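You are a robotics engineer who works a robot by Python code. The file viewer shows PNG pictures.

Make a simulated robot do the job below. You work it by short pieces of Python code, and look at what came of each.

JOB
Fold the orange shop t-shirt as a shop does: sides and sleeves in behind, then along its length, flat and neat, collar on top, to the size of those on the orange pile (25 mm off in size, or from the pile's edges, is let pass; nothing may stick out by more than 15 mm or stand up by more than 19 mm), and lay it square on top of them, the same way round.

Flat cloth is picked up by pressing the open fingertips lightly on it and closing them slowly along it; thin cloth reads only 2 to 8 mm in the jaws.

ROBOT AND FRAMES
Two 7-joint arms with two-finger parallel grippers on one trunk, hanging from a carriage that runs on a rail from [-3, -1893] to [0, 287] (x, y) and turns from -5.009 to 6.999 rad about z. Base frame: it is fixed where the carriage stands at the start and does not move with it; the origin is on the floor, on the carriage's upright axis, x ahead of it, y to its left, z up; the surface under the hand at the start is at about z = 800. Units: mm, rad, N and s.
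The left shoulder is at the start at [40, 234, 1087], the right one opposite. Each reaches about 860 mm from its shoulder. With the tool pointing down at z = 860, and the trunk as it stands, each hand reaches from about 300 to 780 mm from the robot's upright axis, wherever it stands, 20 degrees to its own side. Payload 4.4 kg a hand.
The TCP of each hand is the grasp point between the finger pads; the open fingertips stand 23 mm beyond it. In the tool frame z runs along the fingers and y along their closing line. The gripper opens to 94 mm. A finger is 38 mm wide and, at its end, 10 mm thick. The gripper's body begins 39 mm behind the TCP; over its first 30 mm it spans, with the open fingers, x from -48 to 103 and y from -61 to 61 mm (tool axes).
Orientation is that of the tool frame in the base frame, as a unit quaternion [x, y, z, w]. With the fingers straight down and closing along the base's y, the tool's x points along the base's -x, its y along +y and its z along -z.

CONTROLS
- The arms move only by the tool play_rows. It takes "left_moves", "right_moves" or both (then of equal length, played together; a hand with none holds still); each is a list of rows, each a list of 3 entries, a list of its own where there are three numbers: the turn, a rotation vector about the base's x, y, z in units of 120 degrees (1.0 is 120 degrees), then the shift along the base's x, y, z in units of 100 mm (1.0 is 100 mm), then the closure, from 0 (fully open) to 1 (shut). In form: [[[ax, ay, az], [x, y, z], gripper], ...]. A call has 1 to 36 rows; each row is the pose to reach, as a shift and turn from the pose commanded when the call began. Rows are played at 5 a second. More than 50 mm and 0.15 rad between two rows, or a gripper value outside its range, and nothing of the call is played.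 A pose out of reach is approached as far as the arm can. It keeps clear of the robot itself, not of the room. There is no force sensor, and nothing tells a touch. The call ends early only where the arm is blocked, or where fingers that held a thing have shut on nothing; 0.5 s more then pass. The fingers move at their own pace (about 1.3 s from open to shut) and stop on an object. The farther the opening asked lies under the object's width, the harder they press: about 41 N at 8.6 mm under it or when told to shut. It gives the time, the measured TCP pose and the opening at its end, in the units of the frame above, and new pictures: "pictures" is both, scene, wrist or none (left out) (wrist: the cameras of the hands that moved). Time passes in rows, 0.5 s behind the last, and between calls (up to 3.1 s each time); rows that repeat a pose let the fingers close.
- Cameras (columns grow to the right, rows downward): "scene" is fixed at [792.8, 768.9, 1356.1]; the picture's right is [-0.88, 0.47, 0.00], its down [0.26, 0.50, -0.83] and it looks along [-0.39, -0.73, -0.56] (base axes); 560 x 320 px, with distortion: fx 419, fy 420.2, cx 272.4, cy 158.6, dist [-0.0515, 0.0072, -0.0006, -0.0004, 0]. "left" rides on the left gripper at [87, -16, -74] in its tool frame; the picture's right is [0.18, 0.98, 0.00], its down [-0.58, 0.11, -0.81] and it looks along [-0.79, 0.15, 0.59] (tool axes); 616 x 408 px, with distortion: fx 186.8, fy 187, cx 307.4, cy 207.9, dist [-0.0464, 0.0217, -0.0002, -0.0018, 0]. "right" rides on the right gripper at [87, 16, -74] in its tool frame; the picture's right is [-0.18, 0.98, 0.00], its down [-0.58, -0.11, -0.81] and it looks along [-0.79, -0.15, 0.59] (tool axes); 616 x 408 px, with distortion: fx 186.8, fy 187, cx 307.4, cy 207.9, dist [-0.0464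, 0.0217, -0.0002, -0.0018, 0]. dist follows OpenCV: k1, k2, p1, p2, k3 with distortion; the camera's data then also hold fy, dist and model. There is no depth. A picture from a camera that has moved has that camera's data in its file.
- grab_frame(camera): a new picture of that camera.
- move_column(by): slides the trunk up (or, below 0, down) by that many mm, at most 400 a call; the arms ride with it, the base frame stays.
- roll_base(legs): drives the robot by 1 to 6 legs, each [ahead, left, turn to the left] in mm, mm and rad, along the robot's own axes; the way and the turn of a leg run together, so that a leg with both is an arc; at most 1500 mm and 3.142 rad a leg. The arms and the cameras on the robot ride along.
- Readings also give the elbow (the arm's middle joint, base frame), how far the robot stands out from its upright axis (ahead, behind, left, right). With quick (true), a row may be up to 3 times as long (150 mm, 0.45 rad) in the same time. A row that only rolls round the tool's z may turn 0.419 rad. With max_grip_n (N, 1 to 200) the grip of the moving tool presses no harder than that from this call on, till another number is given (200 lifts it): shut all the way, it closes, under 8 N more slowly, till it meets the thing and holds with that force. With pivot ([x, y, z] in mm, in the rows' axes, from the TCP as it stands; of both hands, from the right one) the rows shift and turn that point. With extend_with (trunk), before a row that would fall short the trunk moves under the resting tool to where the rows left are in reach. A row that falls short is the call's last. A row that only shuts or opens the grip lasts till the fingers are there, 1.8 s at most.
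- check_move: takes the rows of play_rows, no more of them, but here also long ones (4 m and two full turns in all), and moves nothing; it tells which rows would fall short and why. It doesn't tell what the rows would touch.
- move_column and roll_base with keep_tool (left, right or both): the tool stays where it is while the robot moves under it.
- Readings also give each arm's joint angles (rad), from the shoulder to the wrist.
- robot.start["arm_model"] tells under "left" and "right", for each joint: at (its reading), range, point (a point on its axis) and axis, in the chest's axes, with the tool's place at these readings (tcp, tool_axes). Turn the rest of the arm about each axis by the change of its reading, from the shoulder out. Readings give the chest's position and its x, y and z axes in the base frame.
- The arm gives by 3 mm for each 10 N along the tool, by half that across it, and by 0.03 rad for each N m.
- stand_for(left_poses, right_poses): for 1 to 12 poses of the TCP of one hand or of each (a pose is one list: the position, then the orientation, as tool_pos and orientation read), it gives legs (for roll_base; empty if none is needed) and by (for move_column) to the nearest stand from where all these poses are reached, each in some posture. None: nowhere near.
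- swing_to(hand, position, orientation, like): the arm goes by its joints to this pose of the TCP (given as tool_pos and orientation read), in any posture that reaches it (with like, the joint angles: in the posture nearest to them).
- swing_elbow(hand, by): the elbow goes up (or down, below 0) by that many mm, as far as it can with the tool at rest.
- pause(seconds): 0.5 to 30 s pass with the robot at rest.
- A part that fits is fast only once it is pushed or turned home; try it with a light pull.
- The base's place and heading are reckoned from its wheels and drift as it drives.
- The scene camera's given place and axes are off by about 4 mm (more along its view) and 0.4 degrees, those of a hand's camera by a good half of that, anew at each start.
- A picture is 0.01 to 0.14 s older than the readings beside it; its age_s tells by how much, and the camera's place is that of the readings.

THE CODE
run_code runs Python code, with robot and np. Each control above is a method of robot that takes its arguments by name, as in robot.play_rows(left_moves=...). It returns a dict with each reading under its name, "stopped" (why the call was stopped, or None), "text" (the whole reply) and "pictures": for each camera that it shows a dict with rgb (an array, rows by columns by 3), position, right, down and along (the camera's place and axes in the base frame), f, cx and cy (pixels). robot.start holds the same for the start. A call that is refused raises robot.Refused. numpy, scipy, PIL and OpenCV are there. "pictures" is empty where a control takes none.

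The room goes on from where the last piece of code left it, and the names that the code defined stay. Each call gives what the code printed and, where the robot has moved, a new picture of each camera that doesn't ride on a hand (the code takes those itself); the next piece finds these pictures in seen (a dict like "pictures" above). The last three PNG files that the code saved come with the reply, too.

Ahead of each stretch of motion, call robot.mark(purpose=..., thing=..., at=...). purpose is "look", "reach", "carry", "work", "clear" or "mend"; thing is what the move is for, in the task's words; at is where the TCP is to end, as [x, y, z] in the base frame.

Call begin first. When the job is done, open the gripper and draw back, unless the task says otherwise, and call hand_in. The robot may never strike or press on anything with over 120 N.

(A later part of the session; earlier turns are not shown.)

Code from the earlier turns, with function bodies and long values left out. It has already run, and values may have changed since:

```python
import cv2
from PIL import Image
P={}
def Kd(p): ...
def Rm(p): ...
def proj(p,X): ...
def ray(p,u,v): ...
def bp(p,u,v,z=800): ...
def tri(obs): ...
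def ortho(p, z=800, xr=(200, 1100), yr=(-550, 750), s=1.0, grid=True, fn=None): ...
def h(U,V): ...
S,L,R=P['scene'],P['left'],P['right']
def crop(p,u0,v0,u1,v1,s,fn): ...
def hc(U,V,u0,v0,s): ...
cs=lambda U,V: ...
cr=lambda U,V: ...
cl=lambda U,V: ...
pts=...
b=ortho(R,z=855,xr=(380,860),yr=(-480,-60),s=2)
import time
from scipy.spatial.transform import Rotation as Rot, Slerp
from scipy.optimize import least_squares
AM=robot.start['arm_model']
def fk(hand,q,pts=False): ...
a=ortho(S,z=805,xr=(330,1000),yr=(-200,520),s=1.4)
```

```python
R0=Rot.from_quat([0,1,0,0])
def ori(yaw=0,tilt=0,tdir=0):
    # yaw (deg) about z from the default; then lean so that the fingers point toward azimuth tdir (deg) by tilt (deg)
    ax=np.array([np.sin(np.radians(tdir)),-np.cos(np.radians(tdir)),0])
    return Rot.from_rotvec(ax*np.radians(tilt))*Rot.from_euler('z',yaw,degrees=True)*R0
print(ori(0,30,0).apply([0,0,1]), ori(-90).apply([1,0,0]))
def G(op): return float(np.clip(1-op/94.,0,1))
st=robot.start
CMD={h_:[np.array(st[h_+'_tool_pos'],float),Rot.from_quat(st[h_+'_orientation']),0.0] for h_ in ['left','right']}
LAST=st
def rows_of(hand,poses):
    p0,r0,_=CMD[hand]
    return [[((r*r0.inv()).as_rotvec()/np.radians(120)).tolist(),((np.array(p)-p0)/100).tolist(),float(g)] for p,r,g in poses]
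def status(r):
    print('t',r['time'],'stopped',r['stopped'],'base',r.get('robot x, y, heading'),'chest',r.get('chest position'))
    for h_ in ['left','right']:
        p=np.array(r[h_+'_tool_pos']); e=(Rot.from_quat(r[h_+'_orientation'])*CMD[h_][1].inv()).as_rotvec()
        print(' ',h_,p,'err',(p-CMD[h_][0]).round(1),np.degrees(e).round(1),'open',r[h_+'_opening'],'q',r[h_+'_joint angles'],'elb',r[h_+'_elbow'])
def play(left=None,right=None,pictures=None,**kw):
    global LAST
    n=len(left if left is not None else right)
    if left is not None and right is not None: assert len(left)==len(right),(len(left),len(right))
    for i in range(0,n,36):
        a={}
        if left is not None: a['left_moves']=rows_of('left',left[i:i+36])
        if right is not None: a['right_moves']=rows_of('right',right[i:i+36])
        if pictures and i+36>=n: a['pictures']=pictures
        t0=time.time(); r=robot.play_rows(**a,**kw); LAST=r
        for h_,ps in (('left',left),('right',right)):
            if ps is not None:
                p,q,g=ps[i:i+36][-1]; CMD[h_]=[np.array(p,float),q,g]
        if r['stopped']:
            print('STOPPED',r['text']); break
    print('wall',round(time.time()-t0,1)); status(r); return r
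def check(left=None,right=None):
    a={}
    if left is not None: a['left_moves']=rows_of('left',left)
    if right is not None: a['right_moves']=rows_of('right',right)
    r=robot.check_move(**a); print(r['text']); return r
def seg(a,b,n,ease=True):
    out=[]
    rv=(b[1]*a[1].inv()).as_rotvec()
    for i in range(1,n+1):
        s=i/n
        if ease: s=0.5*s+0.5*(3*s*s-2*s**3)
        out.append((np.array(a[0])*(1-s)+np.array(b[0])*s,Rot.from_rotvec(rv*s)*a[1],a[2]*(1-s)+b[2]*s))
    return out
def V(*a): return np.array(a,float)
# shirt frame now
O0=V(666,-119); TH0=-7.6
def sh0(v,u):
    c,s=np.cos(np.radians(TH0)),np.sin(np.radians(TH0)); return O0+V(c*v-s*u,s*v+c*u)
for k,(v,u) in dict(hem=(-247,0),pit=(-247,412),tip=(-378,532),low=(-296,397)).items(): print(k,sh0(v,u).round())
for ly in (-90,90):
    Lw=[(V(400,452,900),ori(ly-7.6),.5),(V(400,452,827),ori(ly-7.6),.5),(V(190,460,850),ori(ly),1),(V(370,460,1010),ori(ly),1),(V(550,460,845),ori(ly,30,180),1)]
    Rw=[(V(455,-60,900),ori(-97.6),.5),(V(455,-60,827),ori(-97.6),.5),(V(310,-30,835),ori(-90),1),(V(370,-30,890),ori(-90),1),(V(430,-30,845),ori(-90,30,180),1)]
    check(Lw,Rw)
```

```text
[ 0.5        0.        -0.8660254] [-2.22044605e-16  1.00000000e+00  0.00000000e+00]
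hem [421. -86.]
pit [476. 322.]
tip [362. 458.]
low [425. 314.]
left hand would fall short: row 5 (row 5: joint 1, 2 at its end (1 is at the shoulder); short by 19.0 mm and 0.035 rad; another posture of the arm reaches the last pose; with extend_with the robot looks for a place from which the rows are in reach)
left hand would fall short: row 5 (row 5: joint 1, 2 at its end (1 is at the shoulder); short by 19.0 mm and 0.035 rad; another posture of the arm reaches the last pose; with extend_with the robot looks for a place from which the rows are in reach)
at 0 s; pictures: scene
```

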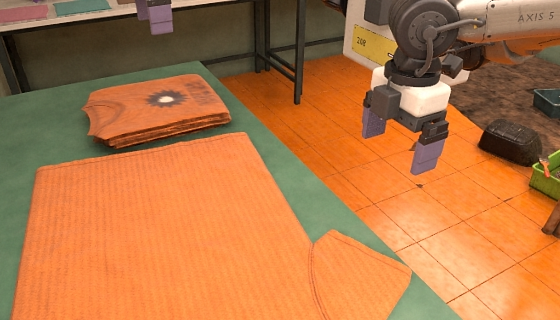

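```python
for dz in (0,-100):
  for tl in (20,25,30,35):
    ly=-90; d=V(0,0,dz)
    Lw=[(V(400,452,900)+d,ori(ly-7.6),.5),(V(400,452,827)+d,ori(ly-7.6),.5),(V(190,460,850)+d,ori(ly),1),(V(370,460,1010)+d,ori(ly),1),(V(555,460,840)+d,ori(ly,tl,180),1),(V(615,460,840)+d,ori(ly,tl,180),.5)]
    Rw=[(V(455,-60,900)+d,ori(-97.6),.5),(V(455,-60,827)+d,ori(-97.6),.5),(V(310,-30,835)+d,ori(-90),1),(V(370,-30,890)+d,ori(-90),1),(V(430,-30,840)+d,ori(-90,tl,180),1),(V(490,-30,840)+d,ori(-90,tl,180),.5)]
    print(dz,tl,end=' '); check(Lw,Rw)
```

```text
0 20 left hand would fall short: row 5, 6 (row 5: joint 1, 2 at its end (1 is at the shoulder); short by 3.0 mm and 0.0 rad; another posture of the arm reaches the last pose; with extend_with the robot looks for a place from which the rows are in reach)
0 25 left hand would fall short: row 5, 6 (row 5: joint 1, 2 at its end (1 is at the shoulder); short by 14.0 mm and 0.017 rad; another posture of the arm reaches the last pose; with extend_with the robot looks for a place from which the rows are in reach)
0 30 left hand would fall short: row 5, 6 (row 5: joint 1, 2 at its end (1 is at the shoulder); short by 24.0 mm and 0.052 rad; another posture of the arm reaches the last pose; with extend_with the robot looks for a place from which the rows are in reach)
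0 35 left hand would fall short: row 5, 6 (row 5: joint 1, 2 at its end (1 is at the shoulder); short by 33.0 mm and 0.087 rad; no clear posture reaches the last pose from here; it does with the tool turned by [0.297, -0.367, -0.209] rad about the base axes; with extend_with the robot looks for a place from which the rows are in reach)
-100 20 left hand would fall short: row 5, 6 (row 5: joint 1, 2 at its end (1 is at the shoulder); short by 60.0 mm and 0.087 rad; another posture of the arm reaches the last pose; with extend_with the robot looks for a place from which the rows are in reach)
-100 25 left hand would fall short: row 5, 6 (row 5: joint 1, 2 at its end (1 is at the shoulder); short by 67.0 mm and 0.122 rad; the last pose is in reach with the trunk moved by -50.0 mm; with extend_with the robot looks for a place from which the rows are in reach)
-100 30 left hand would fall short: row 5, 6 (row 5: joint 1, 2 at its end (1 is at the shoulder); short by 74.0 mm and 0.175 rad; the last pose is in reach with the trunk moved by -100.0 mm; with extend_with the robot looks for a place from which the rows are in reach)
-100 35 left hand would fall short: row 5, 6 (row 5: joint 1, 2 at its end (1 is at the shoulder); short by 81.0 mm and 0.192 rad; no clear posture reaches the last pose from here; with extend_with the robot looks for a place from which the rows are in reach)
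at 0 s; pictures: scene
```

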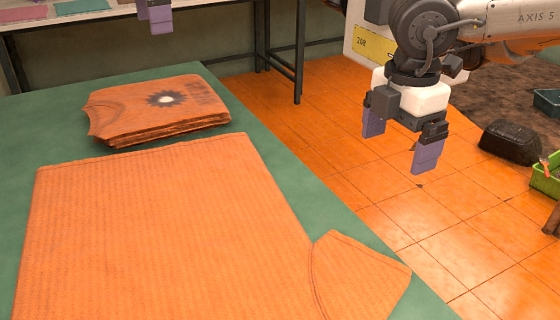

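```python
RNG={h_:np.array(AM[h_]['range']) for h_ in AM}
def to_chest(p,r,base=(0,0,0),cz=1086.7):
    Rb=Rot.from_euler('z',base[2]); return Rb.inv().apply(np.array(p)-[base[0],base[1],cz]), Rb.inv()*r
def ik(hand,p,r,q0,base=(0,0,0),cz=1086.7,w=0.5,mid=0.0):
    pc,rc=to_chest(p,r,base,cz); Rc=rc.as_matrix(); lo,hi=RNG[hand][:,0]+.02,RNG[hand][:,1]-.02
    q0=np.clip(q0,lo+1e-3,hi-1e-3); qm=(lo+hi)/2; hw=(hi-lo)/2
    def f(q):
        a,B=fk(hand,q); return np.concatenate([a-pc,200*Rot.from_matrix(B@Rc.T).as_rotvec(),w*(q-q0),mid*((q-qm)/hw)**3])
    s=least_squares(f,q0,bounds=(lo,hi),max_nfev=80); e=f(s.x)
    return s.x,np.linalg.norm(e[:6])
rs=np.random.RandomState(0)
def families(hand,p,r,n=30,**kw):
    out=[]
    for i in range(n):
        q,e=ik(hand,p,r,rs.uniform(RNG[hand][:,0],RNG[hand][:,1]),w=0.05,mid=3,**kw)
        if e<2 and all(np.abs(q-o).max()>.4 for o in out): out.append(q)
    for q in out: print(q.round(2),'elbow',fk(hand,q,True)[2][3].round())
    return out
for y in (-97.6,82.4):
    print('left',y); families('left',V(400,452,920),ori(y))
print('right'); families('right',V(455,-60,920),ori(-97.6))
print('left stretched'); families('left',V(720,234,827),ori(-90));
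```

```text
left -97.6
[ 1.38  1.46 -1.38  2.04 -1.59  1.58  2.02] elbow [110. 603.  -7.]
[ 1.96 -0.3   2.    2.04 -1.78 -1.14  2.96] elbow [385. 153. 126.]
[ 1.36  1.46 -1.36  2.04  1.55 -1.58 -1.13] elbow [110. 603.  -8.]
[-0.4   1.99  0.11  2.04 -1.35  1.12  1.97] elbow [129. 575. 131.]
[ 2.15 -0.18  2.22  2.04  1.19  0.9  -0.1 ] elbow [362. 191. 189.]
[ 2.38  0.05  2.48  2.04 -2.35 -0.59 -2.94] elbow [315. 271. 254.]
[-0.42  1.94  0.16  2.04  1.76 -1.18 -1.16] elbow [125. 582. 114.]
left 82.4
[ 1.39  1.46 -1.39  2.04 -1.59  1.58 -1.13] elbow [110. 603.  -7.]
[ 1.36  1.46 -1.36  2.04  1.55 -1.58  2.02] elbow [110. 603.  -8.]
[ 1.99 -0.28  2.04  2.04  1.33  1.1   2.97] elbow [381. 158. 138.]
[-0.41  1.95  0.15  2.04  1.77 -1.16  1.98] elbow [126. 580. 119.]
[ 2.09 -0.22  2.15  2.04 -1.89 -0.97 -0.13] elbow [370. 178. 171.]
[-0.4   1.97  0.12  2.04 -1.36  1.14 -1.17] elbow [127. 578. 126.]
right
[ 2.19  0.23 -2.35  1.94  2.05 -0.87  2.98] elbow [ 355. -299.  195.]
[ 1.75  0.46 -1.8   1.94 -1.47  1.38  0.01] elbow [ 385. -374.   55.]
left stretched
[ 1.4   0.28 -1.46  0.6   1.43 -1.47 -1.25] elbow [404. 307. -60.]
[ 1.47 -0.28  1.73  0.6   1.47  1.39  1.25] elbow [406. 161. -41.]
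[ 1.45  0.28 -1.64  0.6  -1.56  1.42  1.9 ] elbow [405. 308. -48.]
[ 1.2   0.16 -0.62  0.6   0.63 -1.69 -1.38] elbow [ 396.  278. -111.]
at 0 s; pictures: none, as the robot has not moved
```

```python
qL,e=ik('left',V(400,452,930),ori(-97.6),V(0.95,1.3,-1.0,2.04,1.4,-1.7,-1.13),w=0.5); print(qL.round(2),e,fk('left',qL,True)[2][3])
q0=np.array(st['left_joint angles'])
for s in np.linspace(0,1,6):
    p,Rt,J=fk('left',q0*(1-s)+qL*s,True); print((p+[0,0,1086.7]).round(),Rt[:,2].round(2),J[3].round())
def sim(hand,q,way,n=6,**kw):
    for a,b in zip(way[:-1],way[1:]):
        for p,r,g in seg(a,b,n,False): q,e=ik(hand,p,r,q,w=1.0,mid=.3,**kw)
        print(np.round(b[0]),q.round(2),round(e,1),fk(hand,q,True)[2][3].round())
    return q
sim('left',qL,[(V(400,452,930),ori(-97.6),.5),(V(400,452,827),ori(-97.6),.5),(V(190,460,850),ori(-90),1),(V(370,460,1010),ori(-90),1),(V(555,460,840),ori(-90,25,180),1),(V(615,460,840),ori(-90,25,180),.5)]);
```

```text
[ 1.    1.44 -0.93  2.04  1.54 -1.66 -1.13] 0.0002895621916736983 [111.27956787 602.53630607 -24.03288662]
[ 401.  410. 1048.] [-0. -0. -1.] [116. 565. 162.]
[ 379.  462. 1034.] [ 0.02  0.   -1.  ] [ 74. 586. 128.]
[ 364.  491. 1006.] [ 0.02 -0.02 -1.  ] [ 52. 600.  84.]
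[363. 495. 973.] [ 0.01 -0.04 -1.  ] [ 52. 608.  38.]
[377. 480. 946.] [ 0.   -0.04 -1.  ] [ 74. 609.  -1.]
[400. 452. 930.] [-0.  0. -1.] [111. 603. -24.]
[400. 452. 827.] [ 0.85  1.42 -1.06  2.    1.39 -1.42 -1.13] 0.0 [113. 600. -45.]
[190. 460. 850.] [ 0.77  2.03 -1.35  2.49  1.37 -1.   -1.01] 3.8 [-53. 583. 105.]
[ 370.  460. 1010.] [ 1.02  1.5  -0.73  2.09  1.68 -1.84 -0.99] 0.0 [ 92. 607.  -5.]
[555. 460. 840.] [ 1.2   0.84 -1.17  1.08  1.39 -1.99 -1.36] 0.0 [298. 493. -87.]
[615. 460. 840.] [ 1.36  0.59 -1.35  0.57  1.37 -1.91 -1.61] 0.0 [361. 419. -63.]
at 0 s; pictures: none, as the robot has not moved
```

```python
YA=-97.6
pS=sh0(-338,519); pH=sh0(-215,30); print(pS,pH)
robot.mark(purpose='reach',thing='orange t-shirt, near sleeve',at=[float(pS[0]),float(pS[1]),827.])
t0=time.time()
r=robot.swing_to(hand='left',position=[float(pS[0]),float(pS[1]),930.],orientation=ori(YA).as_quat().tolist(),like=qL.tolist())
CMD['left']=[V(*pS,930),ori(YA),0.]; print(time.time()-t0); status(r)
robot.mark(purpose='reach',thing='orange t-shirt, near hem corner and sleeve',at=[float(pH[0]),float(pH[1]),827.])
Rr=seg(CMD['right'],(V(*pH,915),ori(YA),G(44)),16)
Lr=seg(CMD['left'],(V(*pS,915),ori(YA),G(44)),16)
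r=play(Lr,Rr,pictures='both')
HIST={}
def keep(name,r):
    HIST[name]=r['pictures']; return r['pictures']
def show(pics,cams=('left','right'),s=2,flip=True):
    for c in cams:
        im=pics[c]['rgb']
        if flip and c!='scene': im=im[::-1,::-1]
        Image.fromarray(im).resize((im.shape[1]*s,im.shape[0]*s),Image.LANCZOS).save(f'v_{c}.png')
pc=keep('pre1',r); show(pc)
```

```text
[399.61021394 440.1435253 ] [456.85635055 -60.82840989]
2.282113790512085
t 3.3 stopped None base [-1.4, 1.3, -0.002] chest [-0.0, 0.1, 1085.2]
  left [399.3 440.5 930.2] err [-0.3  0.4  0.2] [ 0.1 -0.1  0.1] open 94.1 q [0.977, 1.422, -0.901, 2.068, 1.536, -1.682, -1.089] elb [117.0, 601.0, 1057.0]
  right [ 620.3  -33.7 1142.4] err [0.  0.2 0. ] [0. 0. 0.] open 94.1 q [2.025, 0.117, -1.778, 0.948, -1.119, 1.714, -2.325] elb [380.0, -248.0, 1244.0]
wall 3.5
t 7.0 stopped None base [-1.4, 1.3, -0.002] chest [0.0, 0.1, 1086.2]
  left [399.6 440.4 915.3] err [-0.   0.3  0.3] [-0.1 -0.1  0.1] open 45.6 q [0.948, 1.424, -0.916, 2.066, 1.513, -1.641, -1.093] elb [115.0, 601.0, 1056.0]
  right [456.7 -61.  914.9] err [-0.2 -0.2 -0.1] [ 0.2 -0.   0.1] open 43.9 q [2.033, 0.344, -2.166, 1.932, -1.265, 1.045, -0.068] elb [371.0, -336.0, 1232.0]
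at 7 s; pictures: scene, v_left.png, v_right.png
```

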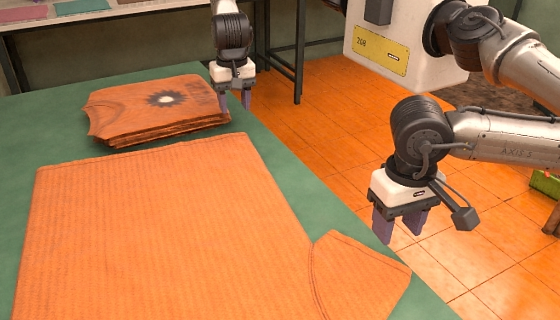

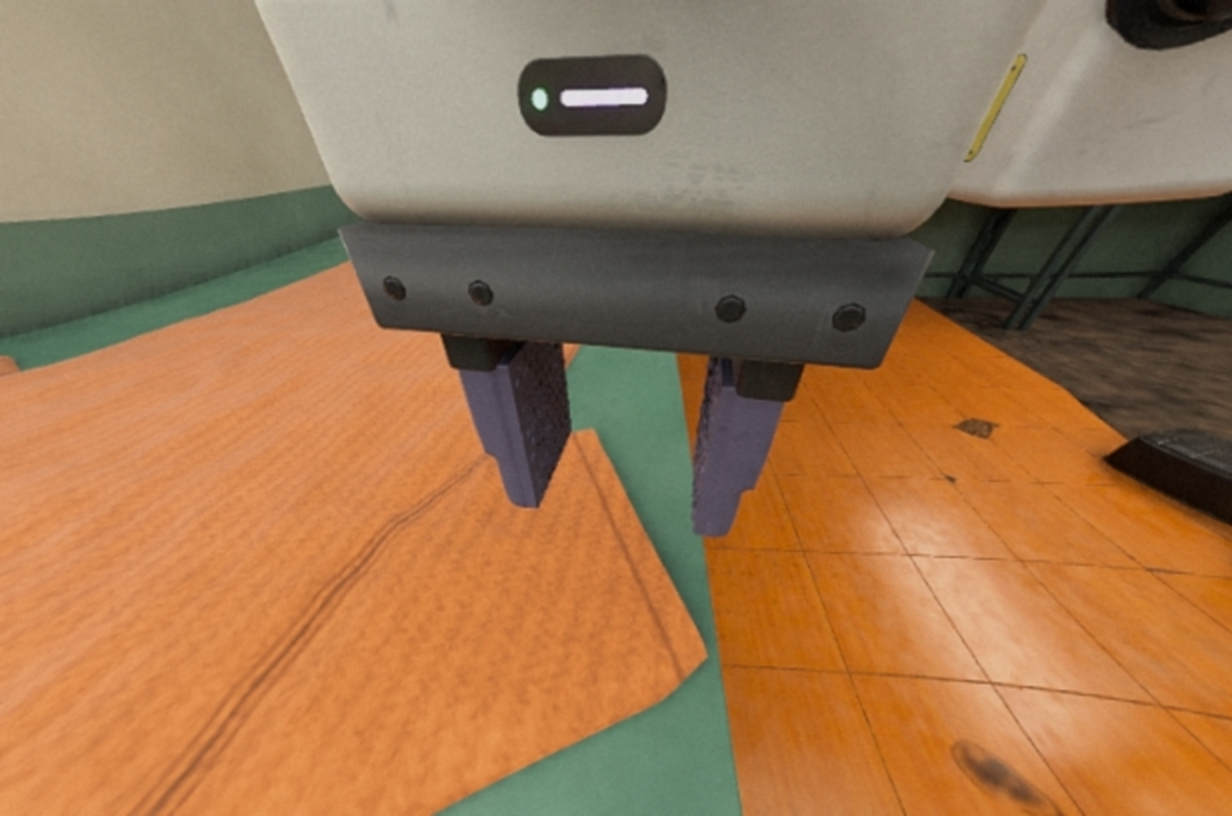

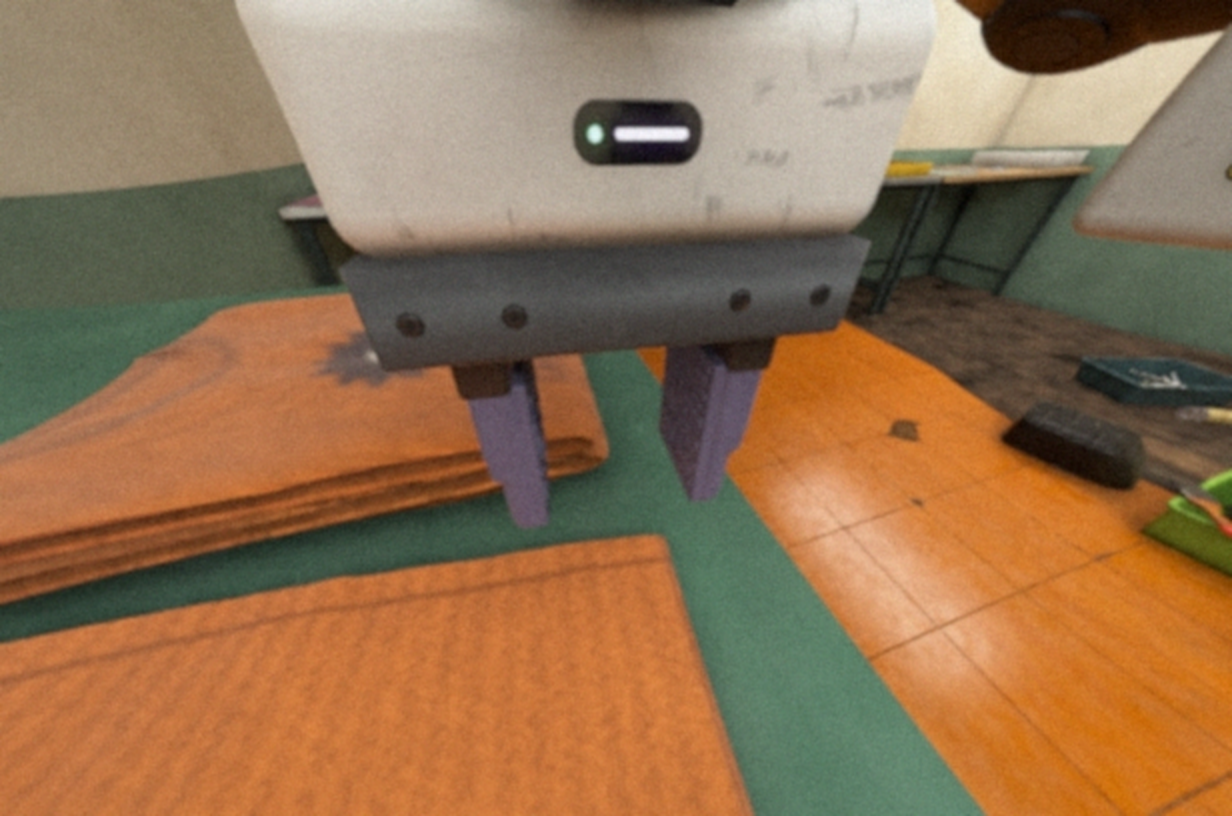

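```python
L1,R1=pc['left'],pc['right']
def hf(U,V_): u,v=h(U,V_); return (615-u,407-v)
print(tri([(L,*h(475,140)),(L1,*hf(595,429))]))
print(tri([(L,*h(698,70)),(L1,*hf(707,657))]))
print(tri([(S,*h(494,265)),(R1,*hf(665,536))]))
def mark_fingers(im,xr,yr,s,p,r,op):
    for sg in (-1,1):
        c=[p+r.apply([a,sg*b,23]) for a,b in ((-19,op/2),(19,op/2),(19,op/2+10),(-19,op/2+10))]
        cv2.polylines(im,[np.array([[(yr[1]-q[1])*s,(xr[1]-q[0])*s] for q in c]).round().astype(np.int32)],True,(0,0,255),1)
xr=(330,600);yr=(280,560)
a=ortho(L1,804,xr,yr,3); mark_fingers(a,xr,yr,3,*CMD['left'][:2],44)
yr=(-200,80)
b=ortho(R1,804,xr,yr,3); mark_fingers(b,xr,yr,3,*CMD['right'][:2],44)
Image.fromarray(np.hstack([a,b])).save('a.png')
```

```text
(array([424.30992099, 311.72846286, 803.04415654]), [array([ 0.4, -2.1]), array([1.6, 0.8])])
(array([359.10636102, 459.90663577, 796.82237529]), [array([ 1.7, -2.1]), array([2.8, 2. ])])
(array([421.28009337, -79.98630907, 810.9853223 ]), [array([-0.4,  0.1]), array([-1. ,  0.1])])
at 7 s; pictures: a.png
```

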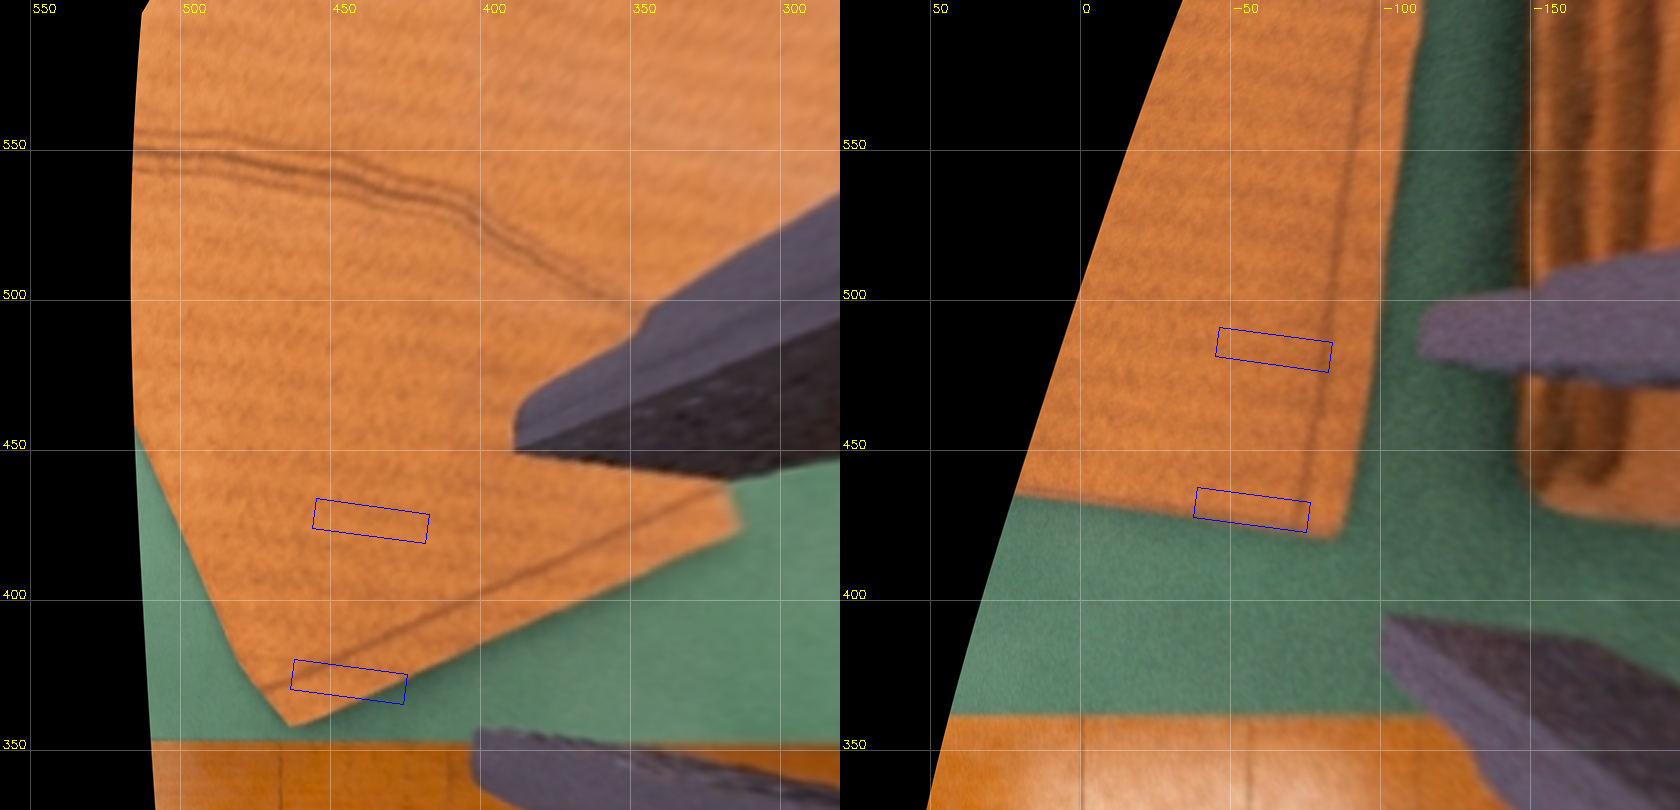

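```python
pS=pS+V(1,5); pH=pH+V(1,0)
Lr=seg(CMD['left'],(V(*pS,834),ori(YA),G(44)),7); Rr=seg(CMD['right'],(V(*pH,834),ori(YA),G(44)),7)
Lr+=seg(Lr[-1],(V(*pS,824),ori(YA),G(44)),3); Rr+=seg(Rr[-1],(V(*pH,824),ori(YA),G(44)),3)
r=play(Lr,Rr,pictures='both'); pc=keep('touch1',r); show(pc)
```

```text
wall 20.8
t 9.6 stopped None base [-1.4, 1.3, -0.002] chest [0.2, 0.1, 1087.5]
  left [401.4 445.2 825.8] err [0.8 0.1 1.8] [-0.2 -0.2  0.1] open 43.7 q [0.796, 1.4, -1.007, 2.011, 1.375, -1.436, -1.115] elb [116.0, 599.0, 1036.0]
  right [458.2 -60.4 825.5] err [0.3 0.4 1.5] [ 0.1 -0.1  0.1] open 43.9 q [1.841, 0.316, -2.206, 1.887, -1.47, 0.977, 0.016] elb [395.0, -327.0, 1167.0]
at 10 s; pictures: scene, v_left.png, v_right.png
```

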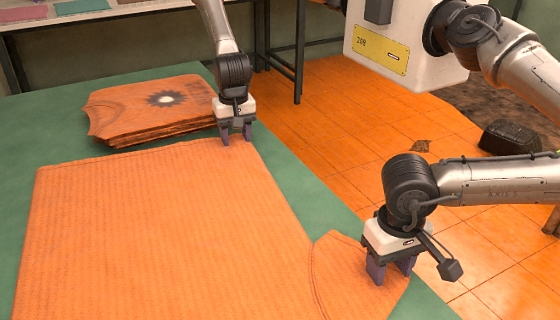

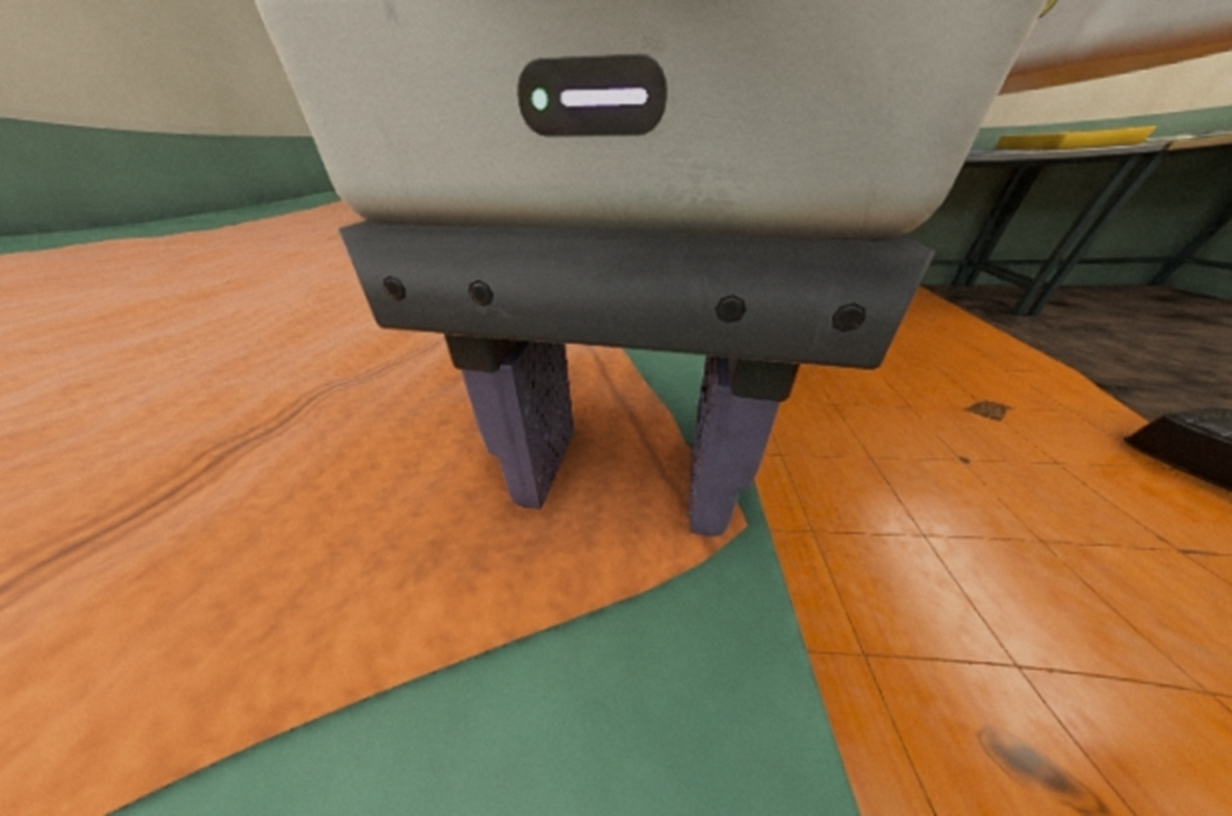

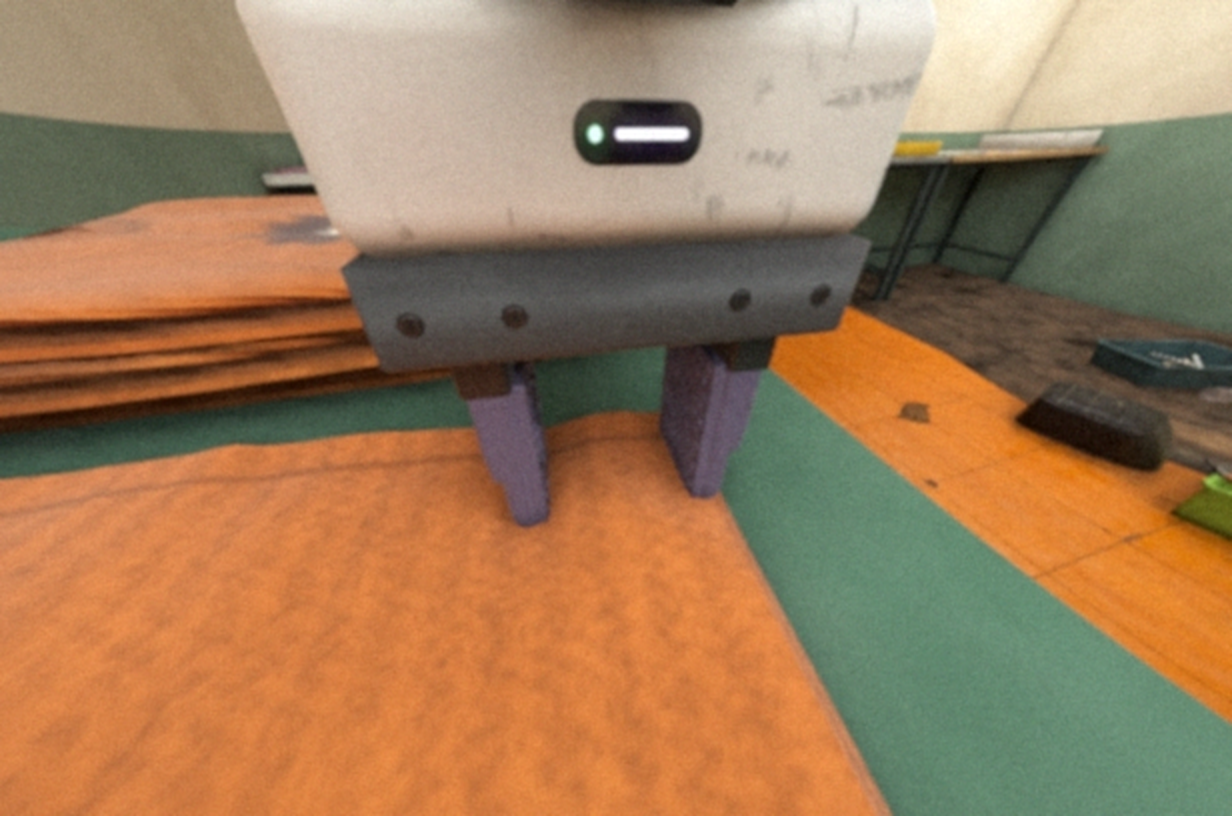

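```python
def pinch_rows(hand,dirv,op0=44,frac=1.0,hold=4,step=4):
    p,r,g=CMD[hand]; out=[]
    ops=list(np.arange(op0-step,13,-step))
    for op in ops: out.append((p+dirv*frac*(op0-op)/2,r,G(op)))
    for k in range(hold): out.append((p+dirv*frac*(op0-(9 if k==0 else 6))/2,r,1.0))
    return out
vd=V(np.cos(np.radians(TH0)),np.sin(np.radians(TH0)),0)
robot.mark(purpose='work',thing='orange t-shirt, pinch the near side',at=(CMD['right'][0]+19*vd).tolist())
r=play(pinch_rows('left',vd),pinch_rows('right',vd),pictures='both'); pc=keep('pinch1',r); show(pc)
```

```text
wall 56.2
t 11.9 stopped None base [-1.4, 1.3, -0.002] chest [0.1, 0.2, 1087.4]
  left [418.8 443.3 825.8] err [-0.6  0.7  1.8] [ 0.1 -0.2  0.2] open 3.8 q [0.817, 1.349, -0.998, 1.963, 1.361, -1.471, -1.121] elb [130.0, 594.0, 1026.0]
  right [477.2 -62.7 825.5] err [0.5 0.6 1.5] [ 0.1 -0.2  0.2] open 7.2 q [1.827, 0.319, -2.197, 1.826, -1.449, 0.99, -0.049] elb [396.0, -328.0, 1162.0]
at 12 s; pictures: scene, v_left.png, v_right.png
```

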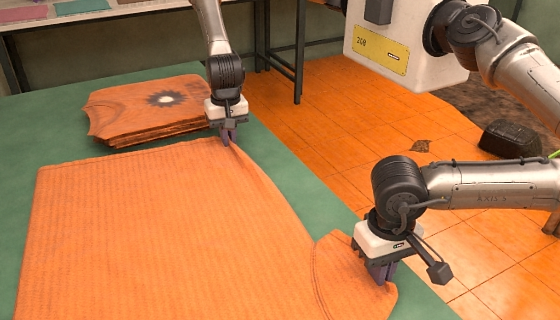

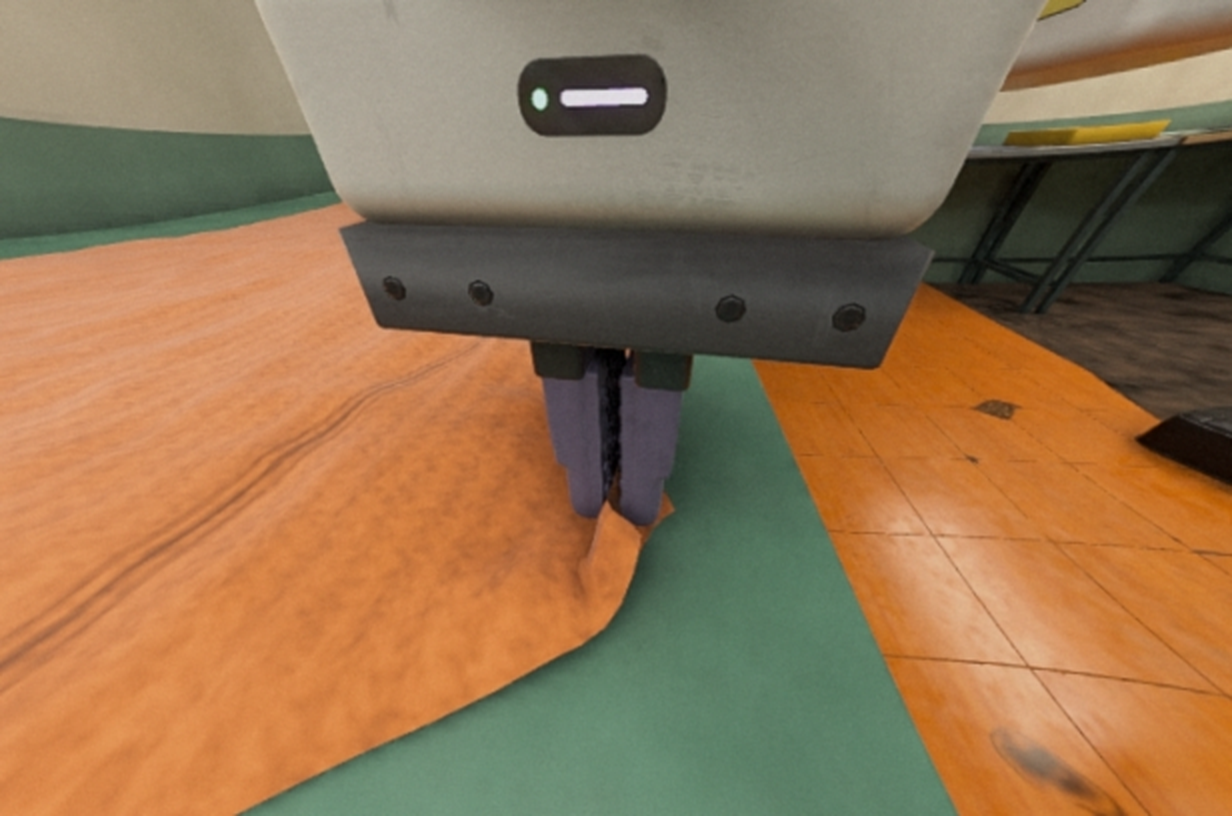

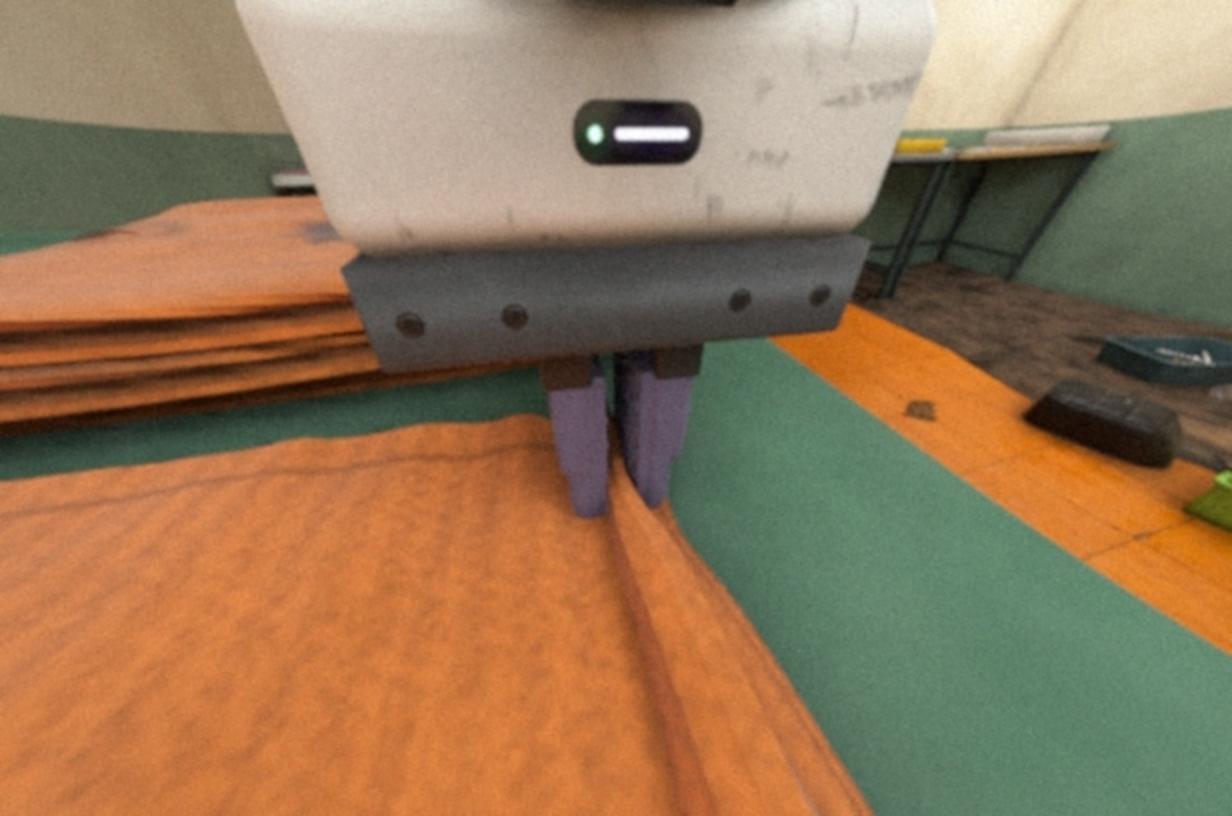

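```python
def inv0(p):
    c,s=np.cos(np.radians(TH0)),np.sin(np.radians(TH0)); d=np.array(p[:2])-O0; return V(c*d[0]+s*d[1],-s*d[0]+c*d[1])
mL=inv0(CMD['left'][0]); mR=inv0(CMD['right'][0]); print(mL,mR)
O1=V(510,-60)
def drag_rows(m,n=20,zl=842):
    out=[]
    for i in range(1,n+1):
        s=i/n; s=0.4*s+0.6*(3*s*s-2*s**3)
        th=TH0*(1-s); O=O0*(1-s)+O1*s; c,sn=np.cos(np.radians(th)),np.sin(np.radians(th))
        xy=O+V(c*m[0]-sn*m[1],sn*m[0]+c*m[1]); z=824+(zl-824)*min(1,i/3)
        out.append((V(*xy,z),ori(-90+th),1.0))
    return out
Lr=drag_rows(mL);Rr=drag_rows(mR); print(Lr[-1][0],Rr[-1][0])
check(Lr+[(V(370,464,1010),ori(-90),1),(V(555,464,840),ori(-90,25,180),1),(V(615,464,840),ori(-90,25,180),.5)],Rr+[(V(370,-30,890),ori(-90),1),(V(430,-30,840),ori(-90,25,180),1),(V(490,-30,840),ori(-90,25,180),.5)]);
```

```text
[-318.67006641  524.08833409] [-195.00878446   30.13225639]
[191.32993359 464.08833409 842.        ] [314.99121554 -29.86774361 842.        ]
every row is in reach
at 12 s; pictures: scene
```

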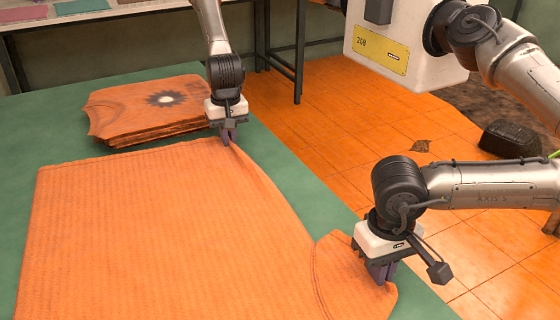

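```python
robot.mark(purpose='work',thing='orange t-shirt, draw it within reach',at=Rr[-1][0].tolist())
r=play(Lr,Rr,pictures='both'); pc=keep('drag1',r); show(pc)
ortho(pc['scene'],804,(150,1000),(-450,600),1.2,fn='a.png');
```

```text
wall 92.0
t 16.3 stopped None base [-1.4, 1.3, -0.002] chest [-0.1, 0.0, 1087.0]
  left [191.4 464.4 841.8] err [ 0.1  0.3 -0.2] [-0.2 -0.  -0. ] open 3.6 q [0.674, 2.032, -1.306, 2.487, 1.328, -0.942, -0.983] elb [-41.0, 583.0, 1201.0]
  right [314.3 -30.  841.8] err [-0.7 -0.1 -0.2] [ 0.2 -0.3 -0. ] open 3.6 q [1.901, 0.206, -2.166, 2.283, -1.663, 0.967, 0.438] elb [398.0, -285.0, 1191.0]
at 17 s; pictures: scene, v_left.png, v_right.png, a.png
```

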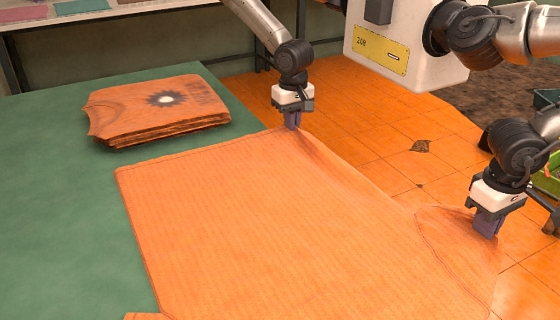

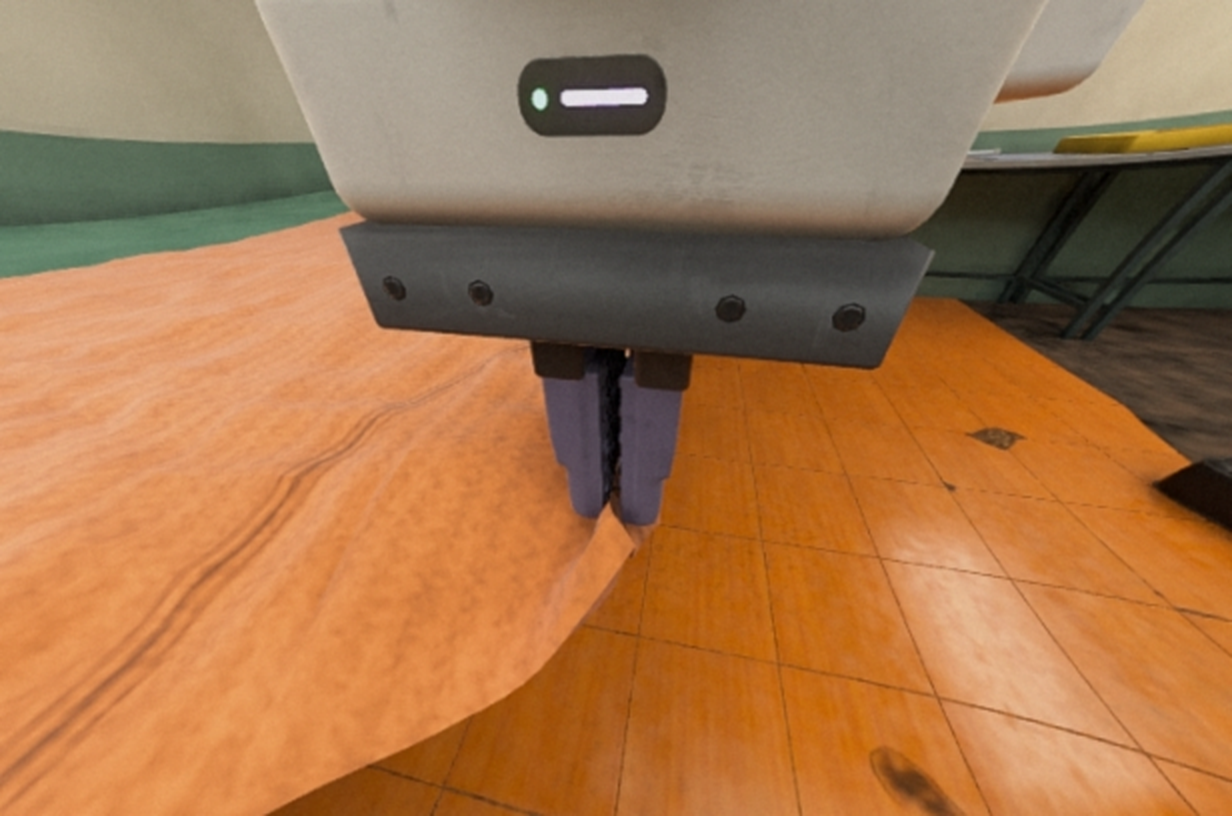

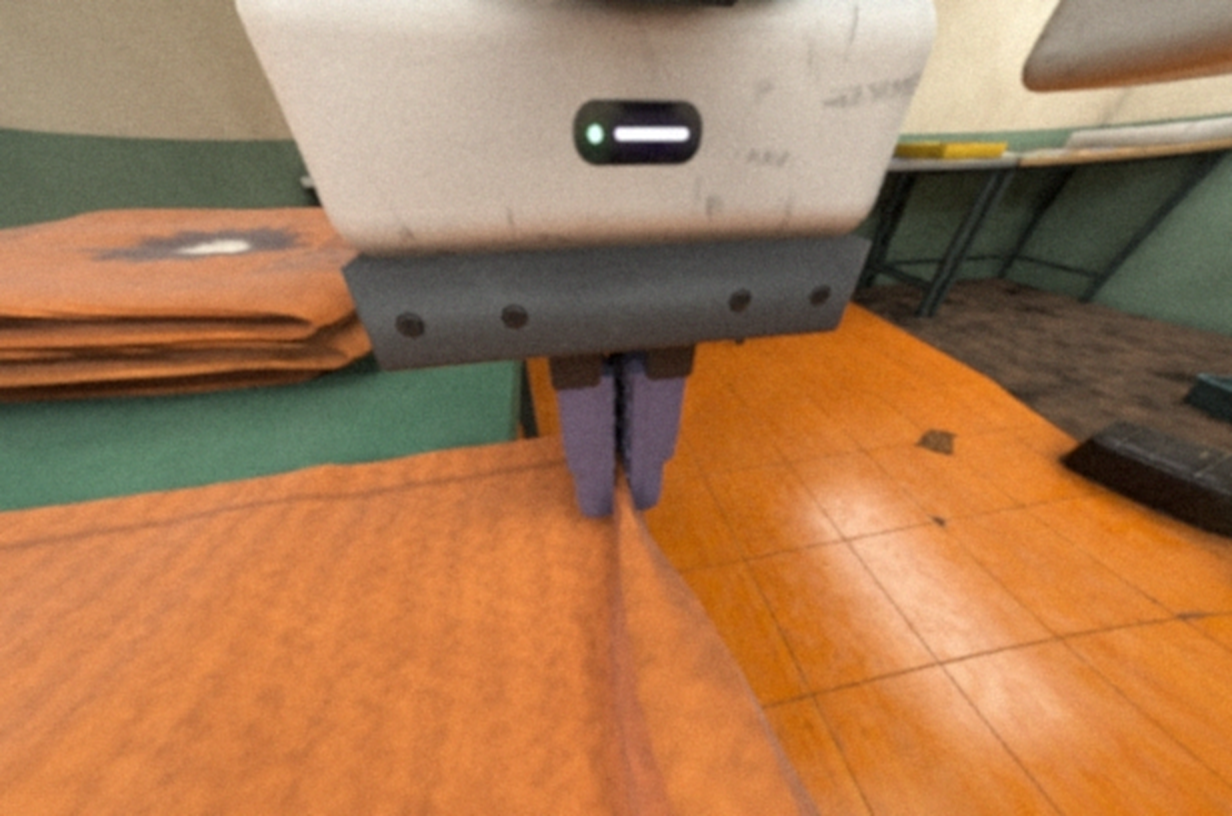

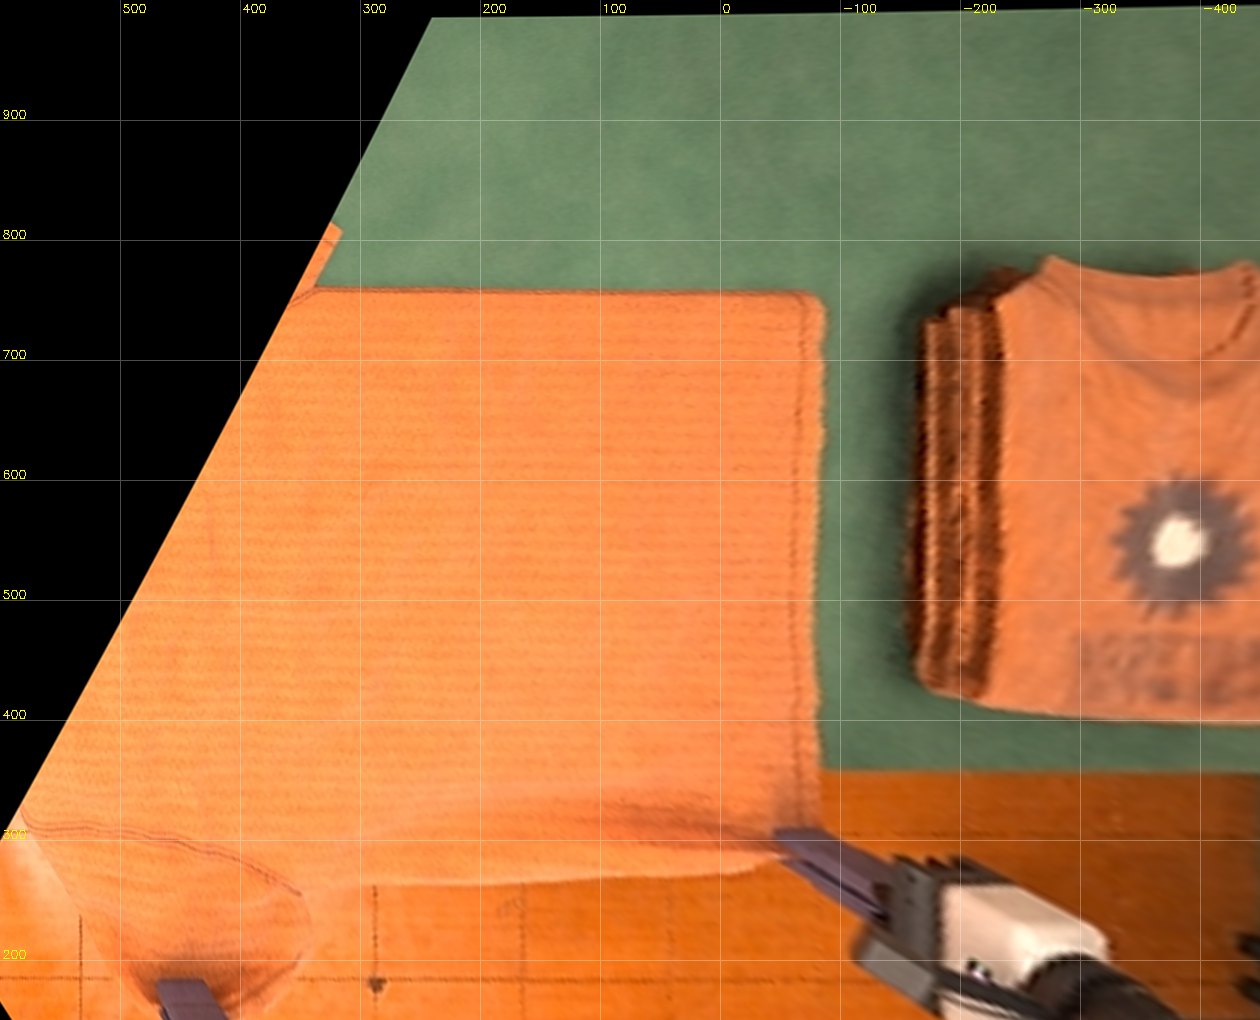

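```python
def tcp_from_tip(tip,r): return np.array(tip)-r.apply([0,0,23])
def fold_rows(hand,xf,x_end,z_end,tilt,n,yaw=-90,y_end=None,tdir=180,zb=803):
    p,r0,_=CMD[hand]; tip=p+r0.apply([0,0,23])
    l0=tip[0]-xf; l1=x_end-xf; out=[]
    if y_end is None: y_end=tip[1]
    for i in range(1,n+1):
        s=i/n; s=0.5*s+0.5*(3*s*s-2*s**3); ph=np.pi*s
        k=1-0.09*np.sin(2*ph)**2
        l=abs(l0)*(1-s)+abs(l1)*s
        x=xf+np.sign(l0)*l*k*np.cos(ph)
        z0=tip[2]*(1-s)+z_end*s
        z=z0+(0.97*l+zb-z0)*k*np.sin(ph)
        r=ori(yaw,tilt*s,tdir)
        out.append((tcp_from_tip(V(x,tip[1]*(1-s)+y_end*s,z),r),r,1.0))
    return out
Lr=fold_rows('left',374,554,822,25,24); Rr=fold_rows('right',374,429,822,30,24)
for a,b in zip(Lr[::3],Rr[::3]): print(a[0].round(),b[0].round())
check(Lr,Rr)
robot.mark(purpose='work',thing='orange t-shirt, fold near side and sleeve in',at=Rr[-1][0].tolist())
r=play(Lr,Rr,pictures='both'); pc=keep('fold1',r); show(pc)
ortho(pc['scene'],808,(300,900),(-200,600),1.5,fn='a.png');
```

```text
[192. 464. 854.] [316. -30. 845.]
[213. 464. 899.] [323. -30. 857.]
[259. 464. 945.] [339. -30. 868.]
[322. 464. 988.] [361. -30. 878.]
[409. 464. 998.] [390. -30. 879.]
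[480. 464. 959.] [413. -30. 869.]
[530. 464. 914.] [429. -30. 858.]
[559. 464. 868.] [439. -30. 848.]
every row is in reach
wall 139.6
t 22.1 stopped None base [-1.4, 1.3, -0.002] chest [0.1, 0.0, 1087.0]
  left [564.2 464.  842.6] err [ 0.5 -0.1 -0.2] [-0.   0.1  0.2] open 3.6 q [1.401, 0.834, -1.559, 1.011, 1.616, -1.845, -1.386] elb [311.0, 491.0, 1041.0]
  right [440.8 -29.6 842.2] err [0.3 0.3 0.3] [ 0.1 -0.1 -0. ] open 3.6 q [1.682, 0.269, -2.028, 1.6, -0.951, 1.335, -0.457] elb [408.0, -307.0, 1114.0]
at 22 s; pictures: scene, v_left.png, v_right.png, a.png
```

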